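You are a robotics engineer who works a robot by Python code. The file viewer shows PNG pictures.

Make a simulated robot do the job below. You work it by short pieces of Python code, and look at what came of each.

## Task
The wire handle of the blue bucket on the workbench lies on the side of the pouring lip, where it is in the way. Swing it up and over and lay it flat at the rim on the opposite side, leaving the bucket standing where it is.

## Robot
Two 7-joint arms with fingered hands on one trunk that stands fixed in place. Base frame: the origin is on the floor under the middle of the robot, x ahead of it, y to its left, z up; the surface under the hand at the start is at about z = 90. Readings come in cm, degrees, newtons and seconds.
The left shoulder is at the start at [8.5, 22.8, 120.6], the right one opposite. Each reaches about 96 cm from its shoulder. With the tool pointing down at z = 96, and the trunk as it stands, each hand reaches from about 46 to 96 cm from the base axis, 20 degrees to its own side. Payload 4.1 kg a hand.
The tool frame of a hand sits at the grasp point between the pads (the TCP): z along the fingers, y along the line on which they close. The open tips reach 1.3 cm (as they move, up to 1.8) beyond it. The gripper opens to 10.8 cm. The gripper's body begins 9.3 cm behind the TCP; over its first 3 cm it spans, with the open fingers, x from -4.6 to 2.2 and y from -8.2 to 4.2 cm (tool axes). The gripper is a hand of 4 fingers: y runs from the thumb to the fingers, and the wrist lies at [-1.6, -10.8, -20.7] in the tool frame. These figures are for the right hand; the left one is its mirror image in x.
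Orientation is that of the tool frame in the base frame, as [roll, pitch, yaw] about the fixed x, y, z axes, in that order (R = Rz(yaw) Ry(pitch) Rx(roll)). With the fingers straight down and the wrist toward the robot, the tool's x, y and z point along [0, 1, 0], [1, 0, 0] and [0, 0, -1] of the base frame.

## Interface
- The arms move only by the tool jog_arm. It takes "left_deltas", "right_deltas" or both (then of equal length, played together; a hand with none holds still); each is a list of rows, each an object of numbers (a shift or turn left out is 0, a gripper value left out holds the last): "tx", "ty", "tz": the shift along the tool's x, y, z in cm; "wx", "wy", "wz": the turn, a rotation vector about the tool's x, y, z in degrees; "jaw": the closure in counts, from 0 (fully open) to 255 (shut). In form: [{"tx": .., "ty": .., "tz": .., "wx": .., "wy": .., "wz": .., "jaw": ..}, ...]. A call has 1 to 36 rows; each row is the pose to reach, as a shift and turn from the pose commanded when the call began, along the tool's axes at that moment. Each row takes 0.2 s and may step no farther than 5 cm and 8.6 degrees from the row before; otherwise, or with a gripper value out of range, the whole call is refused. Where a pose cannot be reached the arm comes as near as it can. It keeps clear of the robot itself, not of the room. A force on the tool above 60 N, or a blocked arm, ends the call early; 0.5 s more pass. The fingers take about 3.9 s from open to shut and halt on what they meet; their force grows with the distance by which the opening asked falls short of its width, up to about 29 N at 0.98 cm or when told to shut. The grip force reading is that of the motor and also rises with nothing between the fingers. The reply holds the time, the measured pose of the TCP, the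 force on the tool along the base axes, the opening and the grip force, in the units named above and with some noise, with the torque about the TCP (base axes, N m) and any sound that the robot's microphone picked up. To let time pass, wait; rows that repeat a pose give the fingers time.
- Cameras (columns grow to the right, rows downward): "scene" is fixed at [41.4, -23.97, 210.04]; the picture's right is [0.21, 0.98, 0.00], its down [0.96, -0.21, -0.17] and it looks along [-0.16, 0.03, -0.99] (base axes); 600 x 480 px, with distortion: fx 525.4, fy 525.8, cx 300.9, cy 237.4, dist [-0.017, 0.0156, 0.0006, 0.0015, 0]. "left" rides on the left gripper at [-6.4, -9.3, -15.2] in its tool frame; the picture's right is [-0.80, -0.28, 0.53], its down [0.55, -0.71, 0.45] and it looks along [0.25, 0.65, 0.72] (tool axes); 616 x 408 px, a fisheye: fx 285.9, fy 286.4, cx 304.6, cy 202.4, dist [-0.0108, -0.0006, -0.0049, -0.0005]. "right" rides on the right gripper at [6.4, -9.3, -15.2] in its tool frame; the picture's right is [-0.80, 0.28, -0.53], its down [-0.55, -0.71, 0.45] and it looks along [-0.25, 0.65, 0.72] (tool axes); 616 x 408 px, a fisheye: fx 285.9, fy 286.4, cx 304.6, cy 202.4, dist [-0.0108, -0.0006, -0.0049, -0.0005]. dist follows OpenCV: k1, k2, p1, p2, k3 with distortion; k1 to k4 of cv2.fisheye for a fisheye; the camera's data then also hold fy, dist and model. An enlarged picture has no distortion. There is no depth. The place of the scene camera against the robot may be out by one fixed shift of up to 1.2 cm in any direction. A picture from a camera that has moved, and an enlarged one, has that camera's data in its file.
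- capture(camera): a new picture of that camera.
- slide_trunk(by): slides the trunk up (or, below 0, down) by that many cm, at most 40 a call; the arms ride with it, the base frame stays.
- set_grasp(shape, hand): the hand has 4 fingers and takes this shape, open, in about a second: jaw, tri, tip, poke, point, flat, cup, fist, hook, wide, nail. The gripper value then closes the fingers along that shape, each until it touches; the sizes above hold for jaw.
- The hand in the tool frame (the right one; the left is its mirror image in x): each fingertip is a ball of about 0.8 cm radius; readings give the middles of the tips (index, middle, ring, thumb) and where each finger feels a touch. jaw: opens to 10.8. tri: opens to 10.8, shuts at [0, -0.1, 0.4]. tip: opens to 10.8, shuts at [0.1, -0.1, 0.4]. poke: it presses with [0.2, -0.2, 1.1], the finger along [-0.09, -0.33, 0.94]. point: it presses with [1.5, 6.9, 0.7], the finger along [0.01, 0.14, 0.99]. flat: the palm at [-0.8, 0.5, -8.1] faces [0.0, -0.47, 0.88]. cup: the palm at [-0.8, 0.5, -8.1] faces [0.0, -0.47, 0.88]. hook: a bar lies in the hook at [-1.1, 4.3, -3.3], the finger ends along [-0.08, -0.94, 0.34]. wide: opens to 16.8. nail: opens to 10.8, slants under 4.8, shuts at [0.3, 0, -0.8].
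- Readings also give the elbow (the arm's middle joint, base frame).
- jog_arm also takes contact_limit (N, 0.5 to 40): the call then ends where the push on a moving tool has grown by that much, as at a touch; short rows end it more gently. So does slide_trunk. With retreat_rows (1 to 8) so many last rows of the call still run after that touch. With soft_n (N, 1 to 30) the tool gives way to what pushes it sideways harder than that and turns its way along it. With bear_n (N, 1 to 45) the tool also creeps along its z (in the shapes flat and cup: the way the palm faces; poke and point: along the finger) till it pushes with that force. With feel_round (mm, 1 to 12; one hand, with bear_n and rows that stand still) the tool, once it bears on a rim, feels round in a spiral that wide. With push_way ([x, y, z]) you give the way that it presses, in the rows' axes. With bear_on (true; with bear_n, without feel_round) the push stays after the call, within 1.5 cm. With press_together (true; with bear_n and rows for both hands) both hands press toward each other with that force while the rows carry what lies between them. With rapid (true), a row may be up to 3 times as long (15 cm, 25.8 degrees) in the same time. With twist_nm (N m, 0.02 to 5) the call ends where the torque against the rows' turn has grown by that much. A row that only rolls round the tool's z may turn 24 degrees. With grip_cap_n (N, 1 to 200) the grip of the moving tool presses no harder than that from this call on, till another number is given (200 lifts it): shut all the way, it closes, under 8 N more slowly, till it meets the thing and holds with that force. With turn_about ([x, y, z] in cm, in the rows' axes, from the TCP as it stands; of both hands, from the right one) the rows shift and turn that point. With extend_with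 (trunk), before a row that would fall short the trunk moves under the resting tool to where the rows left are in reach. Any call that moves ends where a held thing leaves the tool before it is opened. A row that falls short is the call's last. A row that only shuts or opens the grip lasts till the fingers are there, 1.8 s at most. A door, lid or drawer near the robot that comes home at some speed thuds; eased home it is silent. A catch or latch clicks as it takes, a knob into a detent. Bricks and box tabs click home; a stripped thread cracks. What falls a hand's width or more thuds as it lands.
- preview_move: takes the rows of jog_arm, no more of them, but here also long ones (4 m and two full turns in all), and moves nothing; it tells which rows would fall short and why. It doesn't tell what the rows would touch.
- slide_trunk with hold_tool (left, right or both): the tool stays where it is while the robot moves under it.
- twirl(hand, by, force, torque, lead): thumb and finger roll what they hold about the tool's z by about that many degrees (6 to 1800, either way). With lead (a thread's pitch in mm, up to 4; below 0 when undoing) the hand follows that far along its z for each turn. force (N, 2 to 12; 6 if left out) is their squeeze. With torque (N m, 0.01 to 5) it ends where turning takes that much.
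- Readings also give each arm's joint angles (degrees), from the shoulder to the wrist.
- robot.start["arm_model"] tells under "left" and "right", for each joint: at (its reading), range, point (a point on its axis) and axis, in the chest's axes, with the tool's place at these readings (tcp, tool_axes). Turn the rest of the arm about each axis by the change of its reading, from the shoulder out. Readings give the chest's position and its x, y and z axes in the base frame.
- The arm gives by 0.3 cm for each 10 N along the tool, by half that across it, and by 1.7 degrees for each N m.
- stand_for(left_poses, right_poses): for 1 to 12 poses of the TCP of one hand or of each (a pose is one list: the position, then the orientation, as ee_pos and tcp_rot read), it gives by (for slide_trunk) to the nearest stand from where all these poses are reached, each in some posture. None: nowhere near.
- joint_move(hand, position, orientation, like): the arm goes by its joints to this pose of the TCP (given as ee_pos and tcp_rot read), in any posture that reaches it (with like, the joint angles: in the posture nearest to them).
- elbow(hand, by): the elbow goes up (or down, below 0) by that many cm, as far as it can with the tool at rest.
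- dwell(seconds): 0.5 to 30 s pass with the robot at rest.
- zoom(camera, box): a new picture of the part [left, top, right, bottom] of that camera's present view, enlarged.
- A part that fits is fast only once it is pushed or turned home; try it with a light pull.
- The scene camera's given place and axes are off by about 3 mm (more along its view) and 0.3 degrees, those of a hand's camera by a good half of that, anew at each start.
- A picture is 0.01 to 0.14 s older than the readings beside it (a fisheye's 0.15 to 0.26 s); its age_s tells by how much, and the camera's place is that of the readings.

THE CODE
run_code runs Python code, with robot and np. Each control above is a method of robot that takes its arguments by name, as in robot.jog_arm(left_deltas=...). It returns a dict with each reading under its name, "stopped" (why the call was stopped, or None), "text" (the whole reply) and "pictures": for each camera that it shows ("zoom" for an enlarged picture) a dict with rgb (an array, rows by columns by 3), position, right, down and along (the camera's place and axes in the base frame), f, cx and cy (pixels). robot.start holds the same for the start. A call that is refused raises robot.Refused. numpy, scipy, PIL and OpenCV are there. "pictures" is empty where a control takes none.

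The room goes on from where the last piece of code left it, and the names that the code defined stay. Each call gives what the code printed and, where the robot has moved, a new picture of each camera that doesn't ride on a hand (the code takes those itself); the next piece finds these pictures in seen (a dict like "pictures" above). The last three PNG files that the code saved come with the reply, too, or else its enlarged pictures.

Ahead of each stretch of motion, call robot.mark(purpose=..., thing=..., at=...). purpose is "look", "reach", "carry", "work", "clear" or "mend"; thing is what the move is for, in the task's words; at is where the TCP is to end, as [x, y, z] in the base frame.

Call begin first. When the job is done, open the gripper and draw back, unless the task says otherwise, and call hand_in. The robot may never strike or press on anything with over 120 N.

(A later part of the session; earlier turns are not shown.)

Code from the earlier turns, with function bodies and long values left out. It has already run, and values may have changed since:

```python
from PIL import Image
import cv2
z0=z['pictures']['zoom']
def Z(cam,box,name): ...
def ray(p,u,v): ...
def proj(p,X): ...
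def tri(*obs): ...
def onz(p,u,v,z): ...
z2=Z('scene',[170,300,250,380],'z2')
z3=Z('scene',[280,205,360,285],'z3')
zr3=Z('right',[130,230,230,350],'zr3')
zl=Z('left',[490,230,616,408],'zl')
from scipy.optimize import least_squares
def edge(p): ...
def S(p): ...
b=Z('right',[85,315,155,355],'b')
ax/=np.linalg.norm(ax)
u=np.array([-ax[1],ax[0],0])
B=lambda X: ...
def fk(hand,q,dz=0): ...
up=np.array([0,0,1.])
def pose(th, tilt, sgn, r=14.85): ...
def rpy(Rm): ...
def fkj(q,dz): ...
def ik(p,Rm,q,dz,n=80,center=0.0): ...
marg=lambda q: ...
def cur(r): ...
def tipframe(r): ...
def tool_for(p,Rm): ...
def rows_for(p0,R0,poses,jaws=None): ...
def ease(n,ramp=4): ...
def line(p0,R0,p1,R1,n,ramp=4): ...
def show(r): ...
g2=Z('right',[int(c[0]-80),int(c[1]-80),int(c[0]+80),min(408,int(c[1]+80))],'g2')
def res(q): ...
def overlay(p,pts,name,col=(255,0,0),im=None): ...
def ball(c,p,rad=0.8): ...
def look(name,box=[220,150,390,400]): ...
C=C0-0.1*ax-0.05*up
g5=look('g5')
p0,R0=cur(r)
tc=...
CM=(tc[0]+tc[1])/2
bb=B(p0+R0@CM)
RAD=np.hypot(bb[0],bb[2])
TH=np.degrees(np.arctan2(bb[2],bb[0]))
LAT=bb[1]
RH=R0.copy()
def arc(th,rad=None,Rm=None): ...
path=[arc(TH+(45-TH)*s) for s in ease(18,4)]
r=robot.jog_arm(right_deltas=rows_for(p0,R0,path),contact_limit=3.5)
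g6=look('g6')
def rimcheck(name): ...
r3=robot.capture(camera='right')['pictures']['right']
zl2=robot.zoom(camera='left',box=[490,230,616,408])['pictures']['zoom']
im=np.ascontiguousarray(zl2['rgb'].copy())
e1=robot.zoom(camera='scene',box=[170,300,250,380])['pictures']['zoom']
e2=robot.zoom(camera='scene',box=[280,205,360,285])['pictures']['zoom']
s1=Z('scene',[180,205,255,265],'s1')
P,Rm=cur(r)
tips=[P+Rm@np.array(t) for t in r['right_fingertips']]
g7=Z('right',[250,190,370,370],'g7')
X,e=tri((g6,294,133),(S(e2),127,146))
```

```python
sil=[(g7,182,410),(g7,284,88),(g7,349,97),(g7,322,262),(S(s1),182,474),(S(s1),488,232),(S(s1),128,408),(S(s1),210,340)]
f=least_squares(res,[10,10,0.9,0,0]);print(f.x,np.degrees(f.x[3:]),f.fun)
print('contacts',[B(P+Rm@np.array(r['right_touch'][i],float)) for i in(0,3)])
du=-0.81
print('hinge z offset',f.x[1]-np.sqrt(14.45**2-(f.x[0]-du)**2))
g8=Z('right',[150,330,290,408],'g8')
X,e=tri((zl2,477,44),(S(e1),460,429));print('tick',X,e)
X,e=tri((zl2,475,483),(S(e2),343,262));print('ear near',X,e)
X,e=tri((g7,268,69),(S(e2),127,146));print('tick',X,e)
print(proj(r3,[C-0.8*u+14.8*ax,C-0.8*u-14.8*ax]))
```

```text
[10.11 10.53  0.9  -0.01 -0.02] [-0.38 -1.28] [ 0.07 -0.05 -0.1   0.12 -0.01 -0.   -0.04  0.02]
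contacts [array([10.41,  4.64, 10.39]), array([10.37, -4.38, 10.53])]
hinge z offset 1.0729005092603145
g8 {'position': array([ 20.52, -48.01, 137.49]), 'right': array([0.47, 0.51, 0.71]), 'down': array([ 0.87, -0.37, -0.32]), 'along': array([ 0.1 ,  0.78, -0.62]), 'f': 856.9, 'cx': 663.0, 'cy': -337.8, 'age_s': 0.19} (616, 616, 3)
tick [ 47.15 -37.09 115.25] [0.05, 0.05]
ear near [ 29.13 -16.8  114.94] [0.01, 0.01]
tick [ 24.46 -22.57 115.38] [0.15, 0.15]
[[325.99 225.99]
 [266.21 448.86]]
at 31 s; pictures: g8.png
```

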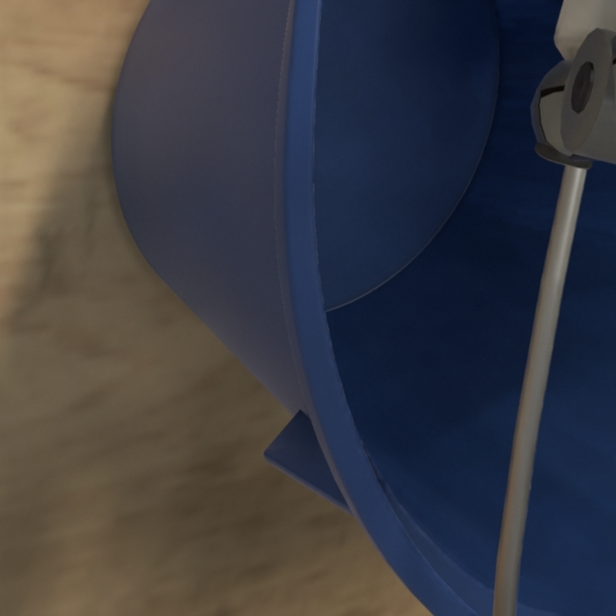

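```python
W0=[(g2,[(424,113),(467,79),(505,60),(545,48),(284,518),(286,605)]),(g5,[(291,549),(303,610),(285,470)]),(b,[(15,241),(135,281),(580,229)]),
    (zr3,[(265,452),(335,400),(390,343),(438,277),(467,214),(486,155)]),(S(z2),[(136,80),(160,172),(196,247)])]
W1=[(g8,[(570,200),(547,320),(516,520),(507,605)]),(S(e1),[(144,60),(150,140),(173,218),(207,273)]),(S(e2),[(70,108),(135,116),(197,138),(255,172),(305,212)]),(zl2,[(500,504),(540,540),(600,588)])]
ph=np.radians(np.arange(-90,90.01,0.25))
def wire(u0,l0_,z0_,th,Rr):
    e=np.cos(np.radians(th))*u+np.sin(np.radians(th))*up
    return C+u0*u+l0_*ax+z0_*up+Rr*(np.cos(ph)[:,None]*e+np.sin(ph)[:,None]*ax)
def dray(o,d,Wp):
    V=Wp-o;V=V-np.outer(V@d,d);return np.linalg.norm(V,axis=1).min()
R0s=[ray(p,*xy) for p,l in W0 for xy in l];R1s=[ray(p,*xy) for p,l in W1 for xy in l]
def res2(q):
    u0,l0_,z0_,t0,Rr,u1,l1,t1=q
    A=wire(u0,l0_,z0_,t0,Rr);Bw=wire(u1,l1,z0_,t1,Rr)
    out=[dray(o,d,A) for o,d in R0s]+[dray(o,d,Bw) for o,d in R1s]
    for (p,x,y),Wp in (((S(z2),229,293),A[:1]),((S(z3),326,240),A[-1:]),((S(e1),243,314),Bw[:1]),((S(e2),343,262),Bw[-1:]),((zl2,475,483),Bw[-1:]),((zr3,490,119),A[:1])):
        out.append(dray(*ray(p,x,y),Wp))
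    return out
f2=least_squares(res2,[0,0,0.5,-2,14.7,-0.8,0,42],diff_step=1e-3,x_scale=[1,1,1,4,1,1,1,4]);print(f2.x,np.sqrt(np.mean(f2.fun**2)));print(f2.fun)
```

```text
[-0.13 -0.05  0.74 -2.53 14.64 -0.89  0.08 41.03] 0.12184072522190058
[0.11 0.23 0.31 0.29 0.1  0.04 0.03 0.04 0.01 0.1  0.12 0.13 0.09 0.07 0.02 0.02 0.1  0.02 0.07 0.07 0.06 0.02 0.02 0.03 0.02 0.04 0.06 0.11 0.07 0.09 0.15 0.1  0.04 0.08 0.06 0.02 0.05 0.14 0.2
 0.11 0.21 0.06 0.32]
at 31 s; pictures: none, as the robot has not moved
```

```python
C1=C.copy()
C=C1-0.85*u+0.87*up
p0,R0=cur(r);RH=R0.copy()
CM=(np.array(r['right_touch'][0],float)+np.array(r['right_touch'][3],float))/2
bb=B(p0+R0@CM);RAD=np.hypot(bb[0],bb[2]);TH=np.degrees(np.arctan2(bb[2],bb[0]));LAT=bb[1];print(RAD,TH,LAT)
pv=robot.preview_move(right_deltas=rows_for(p0,R0,[arc(TH+(186-TH)*s) for s in ease(36,3)]));print(pv['text'])
if pv['text'].startswith('every row'):
    path=[arc(TH+(160-TH)*s) for s in ease(34,3)]
    robot.mark(purpose='work',thing='wire handle of the blue bucket',at=[float(x) for x in path[-1][0]])
    r=robot.jog_arm(right_deltas=rows_for(p0,R0,path),contact_limit=5);show(r)
    g9=look('g9');z9=rimcheck('z9');zl3=Z('left',[470,220,616,408],'zl3')
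```

```text
14.778817612413588 40.46034284131119 0.130022429810763
every row is in reach
right fingertips at the last pose, as now bent (base frame): [[46.5, -18.5, 112.8], [48.3, -23.8, 119.3], [49.7, -23.4, 120.3], [51.2, -27.6, 112.9]]
t: 44.4
right_ee_pos: [47.68, -23.44, 119.88]
right_tcp_rot: [178.7, 13.9, -155.6]
right_wrist_force: [-0.5, -0.7, -0.9]
right_torque: [0.02, 0.01, 0.02]
right_gripper_width: 8.82
right_finger_force: 4.2
right_shape: tip
right_fingertips: [[-0.04, 5.02, 0.42], [-0.96, -0.45, -5.95], [-2.77, -0.64, -6.67], [-0.64, -5.14, 0.28]]
right_touch: [[0.01, 4.39, 0.36], -, -, [-0.62, -4.65, 0.21]]
right_joint angles: [155.8, 15.2, 142.9, 118.6, 50.8, 96.5, -1.2]
right_elbow: [25.87, -12.98, 153.4]
right joints allow a turn about the tool's z of: [10.0, -20.0]
trunk travel left (down, up): [-67.7, 26.3]
chest position: [0.42, -0.03, 117.01]
stopped None
tips [-14.     5.15   4.97] [-13.99  -5.03   5.03]
zl3 {'position': array([ 47.56, -14.05, 157.15]), 'right': array([-0.28, -0.8 , -0.53]), 'down': array([-0.71,  0.55, -0.45]), 'along': array([ 0.65,  0.25, -0.72]), 'f': 297.0, 'cx': -20.9, 'cy': -20.9, 'age_s': 0.253} (616, 616, 3)
at 44 s; pictures: scene, g9.png, z9.png, zl3.png
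```

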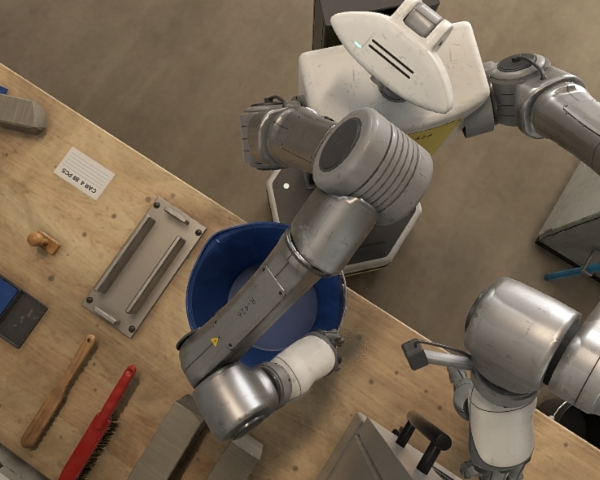

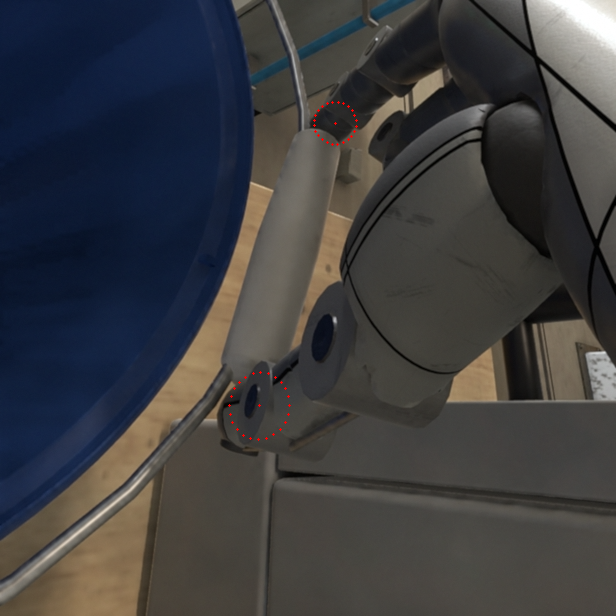

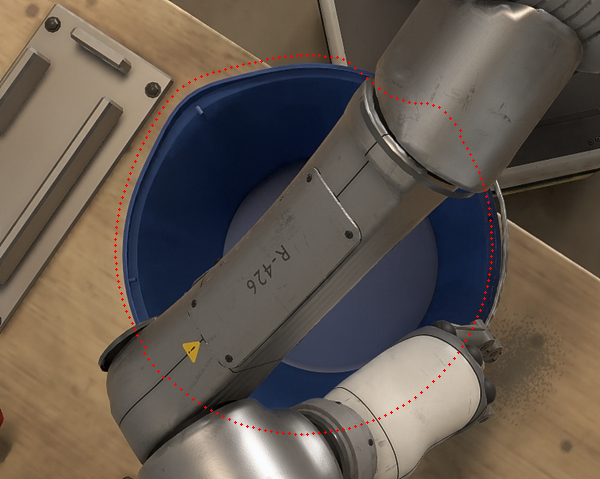

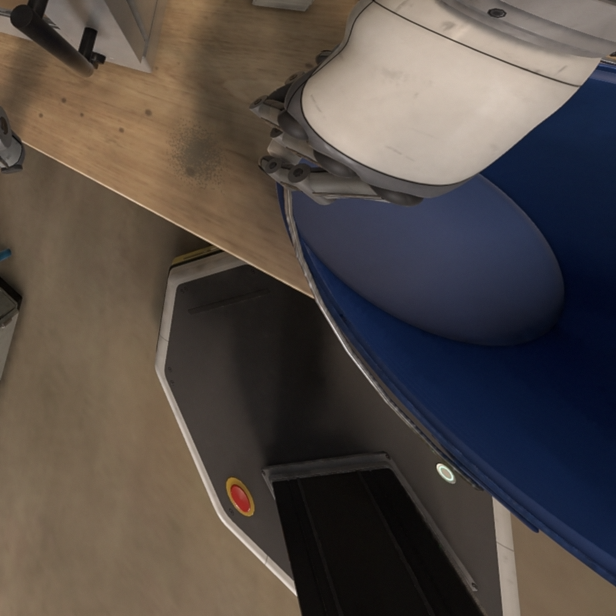

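```python
p0,R0=cur(r);RH=R0.copy()
CM=(np.array(r['right_touch'][0],float)+np.array(r['right_touch'][3],float))/2
bb=B(p0+R0@CM);RAD0=np.hypot(bb[0],bb[2]);TH=np.degrees(np.arctan2(bb[2],bb[0]));LAT=bb[1];print(RAD0,TH,LAT)
path=[arc(TH+(183.5-TH)*s,rad=RAD0-0.05*s) for s in ease(14,5)]
robot.mark(purpose='work',thing='wire handle of the blue bucket',at=[float(x) for x in path[-1][0]])
r=robot.jog_arm(right_deltas=rows_for(p0,R0,path),contact_limit=2.5);show(r)
g10=look('g10');z10=rimcheck('z10');zl4=Z('left',[470,220,616,408],'zl4')
```

```text
14.82869752343482 160.07354191406841 -0.0097024640195109
t: 48.4
right_ee_pos: [48.46, -23.16, 113.98]
right_tcp_rot: [178.8, 13.9, -155.6]
right_wrist_force: [0.0, 0.8, 0.6]
right_torque: [0.05, 0.02, 0.02]
right_gripper_width: 8.65
right_finger_force: 4.1
right_shape: tip
right_fingertips: [[-0.04, 5.02, 0.42], [-0.96, -0.45, -5.95], [-2.77, -0.64, -6.67], [-0.64, -5.14, 0.28]]
right_touch: [[0.03, 4.49, 0.43], -, -, [-0.57, -4.47, 0.11]]
right_joint angles: [150.6, 14.3, 146.0, 122.3, 55.3, 91.1, -6.6]
right_elbow: [29.23, -13.01, 151.55]
right joints allow a turn about the tool's z of: [20.0, 0.0]
trunk travel left (down, up): [-67.7, 26.3]
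chest position: [0.5, -0.16, 117.1]
stopped in row 14 (right hand): the force on the tool changed by as much as was asked; the commanded pose now lies on the row's line, as far along as the tool got
stopped stopped in row 14 (right hand): the force on the tool changed by as much as was asked; the commanded pose now lies on the row's line, as far along as the tool got
tips [-14.82   5.03  -0.94] [-14.81  -5.15  -0.86]
zl4 {'position': array([ 47.39, -14.05, 156.98]), 'right': array([-0.28, -0.8 , -0.53]), 'down': array([-0.71,  0.55, -0.45]), 'along': array([ 0.65,  0.25, -0.72]), 'f': 297.0, 'cx': -20.9, 'cy': -20.9, 'age_s': 0.244} (616, 616, 3)
at 48 s; pictures: scene, g10.png, z10.png, zl4.png
```

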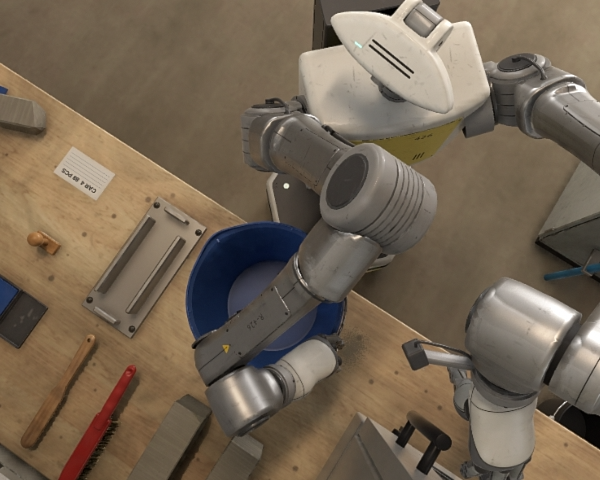

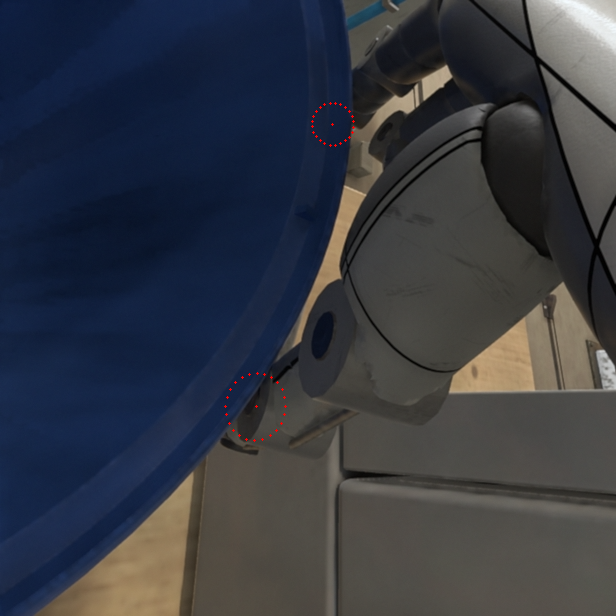

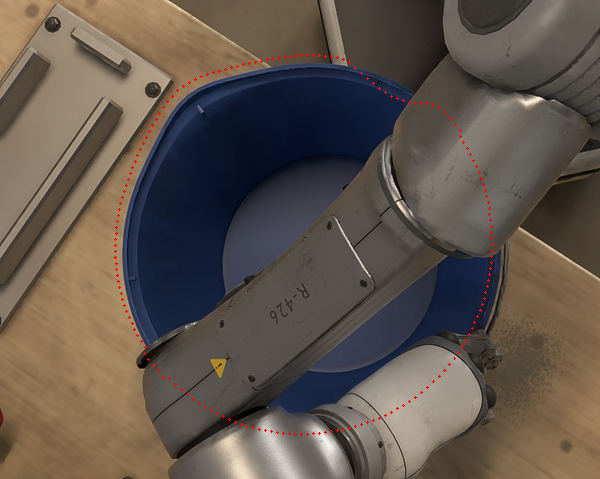

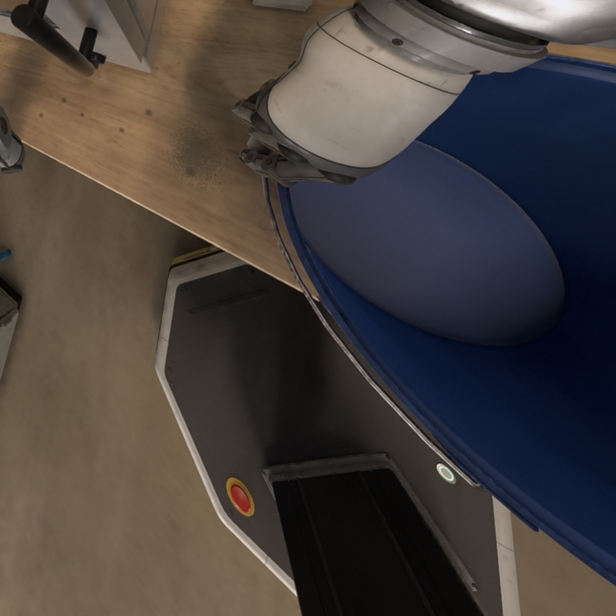

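```python
p0,R0=cur(r)
path=[(p0+up*18*s+(u*9-ax*5)*max(0,(s-0.25)/0.75)**1.5,R0) for s in ease(14,5)]
pv=robot.preview_move(right_deltas=rows_for(p0,R0,path));print(pv['text'])
robot.mark(purpose='clear',thing='wire handle of the blue bucket',at=[float(x) for x in path[-1][0]])
r=robot.jog_arm(right_deltas=[{'jaw':0}]);show(r)
if pv['text'].startswith('every row') and r['right_gripper_width']>9.6:
    r=robot.jog_arm(right_deltas=rows_for(p0,R0,path));show(r)
z11=rimcheck('z11');zl5=Z('left',[470,220,616,408],'zl5')
r4=robot.capture(camera='right')['pictures']['right'];Image.fromarray(r4['rgb']).resize((1232,816),Image.LANCZOS).save('r4.png')
```

```text
every row is in reach
right fingertips at the last pose, as now bent (base frame): [[40.9, -27.2, 131.7], [42.7, -32.4, 138.0], [44.1, -32.0, 139.1], [45.6, -36.2, 131.7]]
t: 50.4
right_ee_pos: [48.39, -23.19, 113.99]
right_tcp_rot: [178.8, 13.9, -155.6]
right_wrist_force: [-0.5, -0.5, 0.0]
right_mean force: [0.07, 0.09, 0.17]
right_torque: [-0.02, 0.0, 0.03]
right_gripper_width: 9.99
right_finger_force: 0.1
right_shape: tip
right_fingertips: [[-0.01, 6.16, 0.28], [-1.03, -0.45, -5.05], [-2.68, -0.73, -5.95], [-0.75, -6.17, 0.16]]
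right_joint angles: [150.7, 14.3, 146.1, 122.5, 55.4, 91.1, -6.6]
right_elbow: [29.21, -12.72, 151.66]
right joints allow a turn about the tool's z of: [20.0, 0.0]
trunk travel left (down, up): [-67.7, 26.3]
chest position: [0.51, -0.17, 117.11]
stopped None
t: 53.7
right_ee_pos: [43.06, -31.76, 131.89]
right_tcp_rot: [178.8, 14.0, -155.6]
right_wrist_force: [-0.3, -0.1, 0.1]
right_torque: [0.01, 0.03, -0.02]
right_gripper_width: 9.99
right_finger_force: 0.0
right_shape: tip
right_fingertips: [[-0.01, 6.16, 0.28], [-1.03, -0.45, -5.05], [-2.68, -0.73, -5.95], [-0.75, -6.17, 0.16]]
right_joint angles: [161.2, 22.1, 128.1, 105.0, 37.5, 112.6, 0.1]
right_elbow: [21.68, -17.54, 156.65]
right joints allow a turn about the tool's z of: [40.0, -90.0]
trunk travel left (down, up): [-67.7, 26.3]
chest position: [0.35, -0.07, 116.94]
stopped None
zl5 {'position': array([ 47.51, -14.04, 156.97]), 'right': array([-0.28, -0.8 , -0.53]), 'down': array([-0.71,  0.55, -0.45]), 'along': array([ 0.65,  0.25, -0.72]), 'f': 297.0, 'cx': -20.9, 'cy': -20.9, 'age_s': 0.253} (616, 616, 3)
at 55 s; pictures: scene, z11.png, zl5.png, r4.png
```

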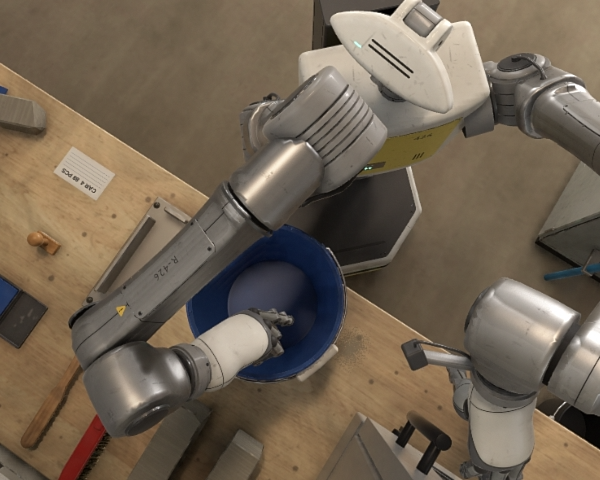

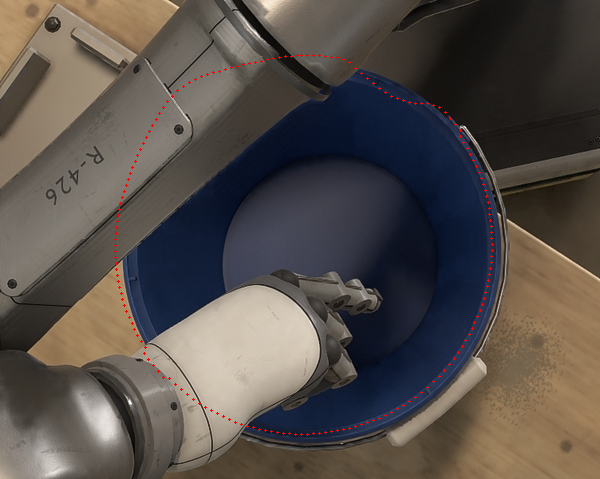

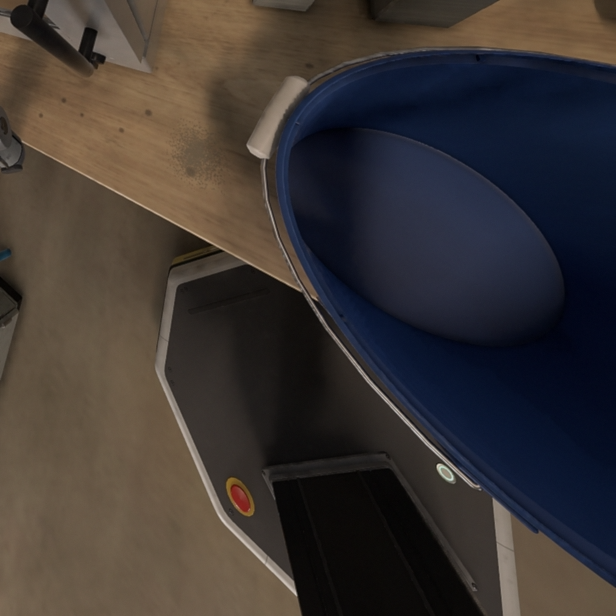

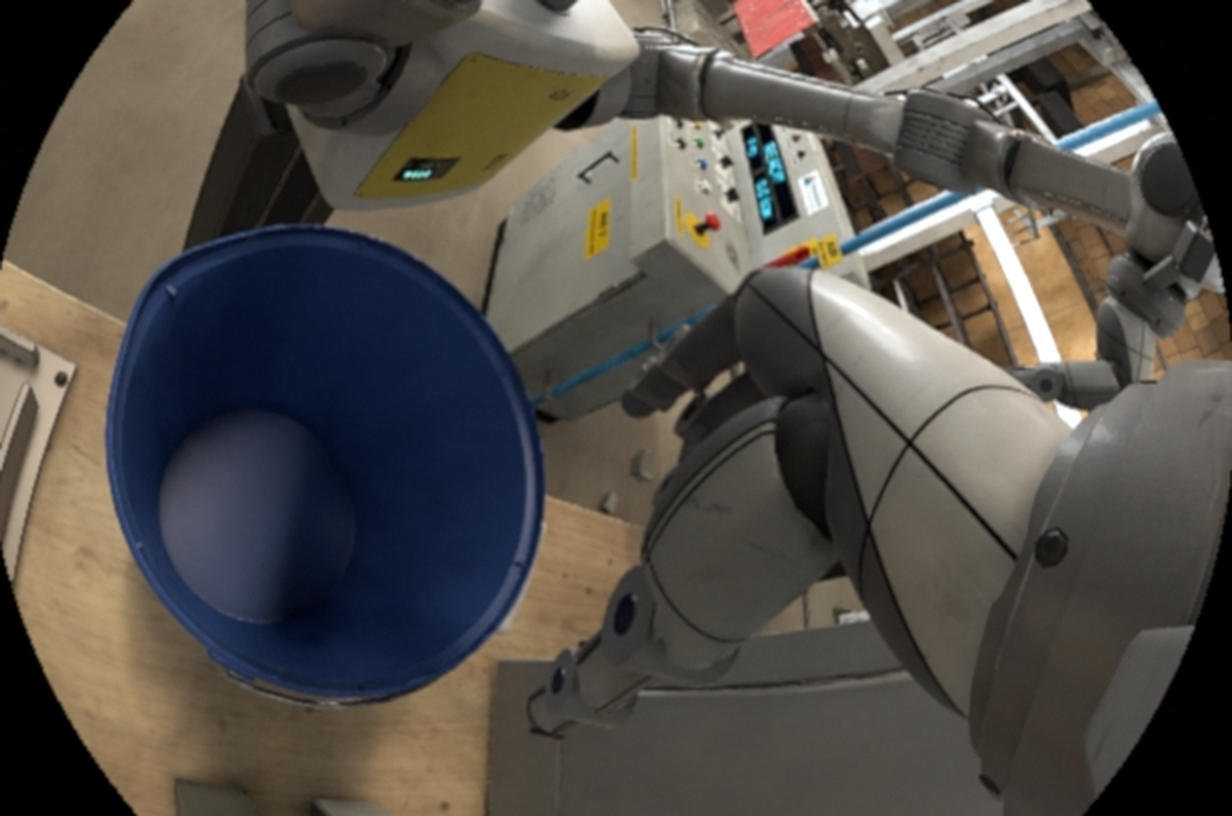

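```python
for n,o in {'endA':((S(z11),479,364),(zl5,259,150)),'endB':((S(z11),395,439),(zl5,297,81))}.items():
    X,e=tri(*o);q=B(X);print(n,X,q,e,np.degrees(np.arctan2(q[2],q[0]))%360)
print('bucket shift',onz(S(z10),201,111,115.3)-onz(S(z0),192,103,115.3), onz(S(z11),134,280,115.3)-onz(S(z0),126,272,115.3))
```

```text
endA [ 46.71 -19.33 114.25] [-14.64   4.22  -0.37] [0.08, 0.08] 181.45297271184384
endB [ 50.68 -26.59 113.23] [-14.77  -4.05  -1.39] [0.05, 0.05] 185.38096859995616
bucket shift [0.75 0.56 0.  ] [0.71 0.48 0.  ]
at 55 s; pictures: none, as the robot has not moved
```

Request:
hand_in()

```text
Handed in.
```

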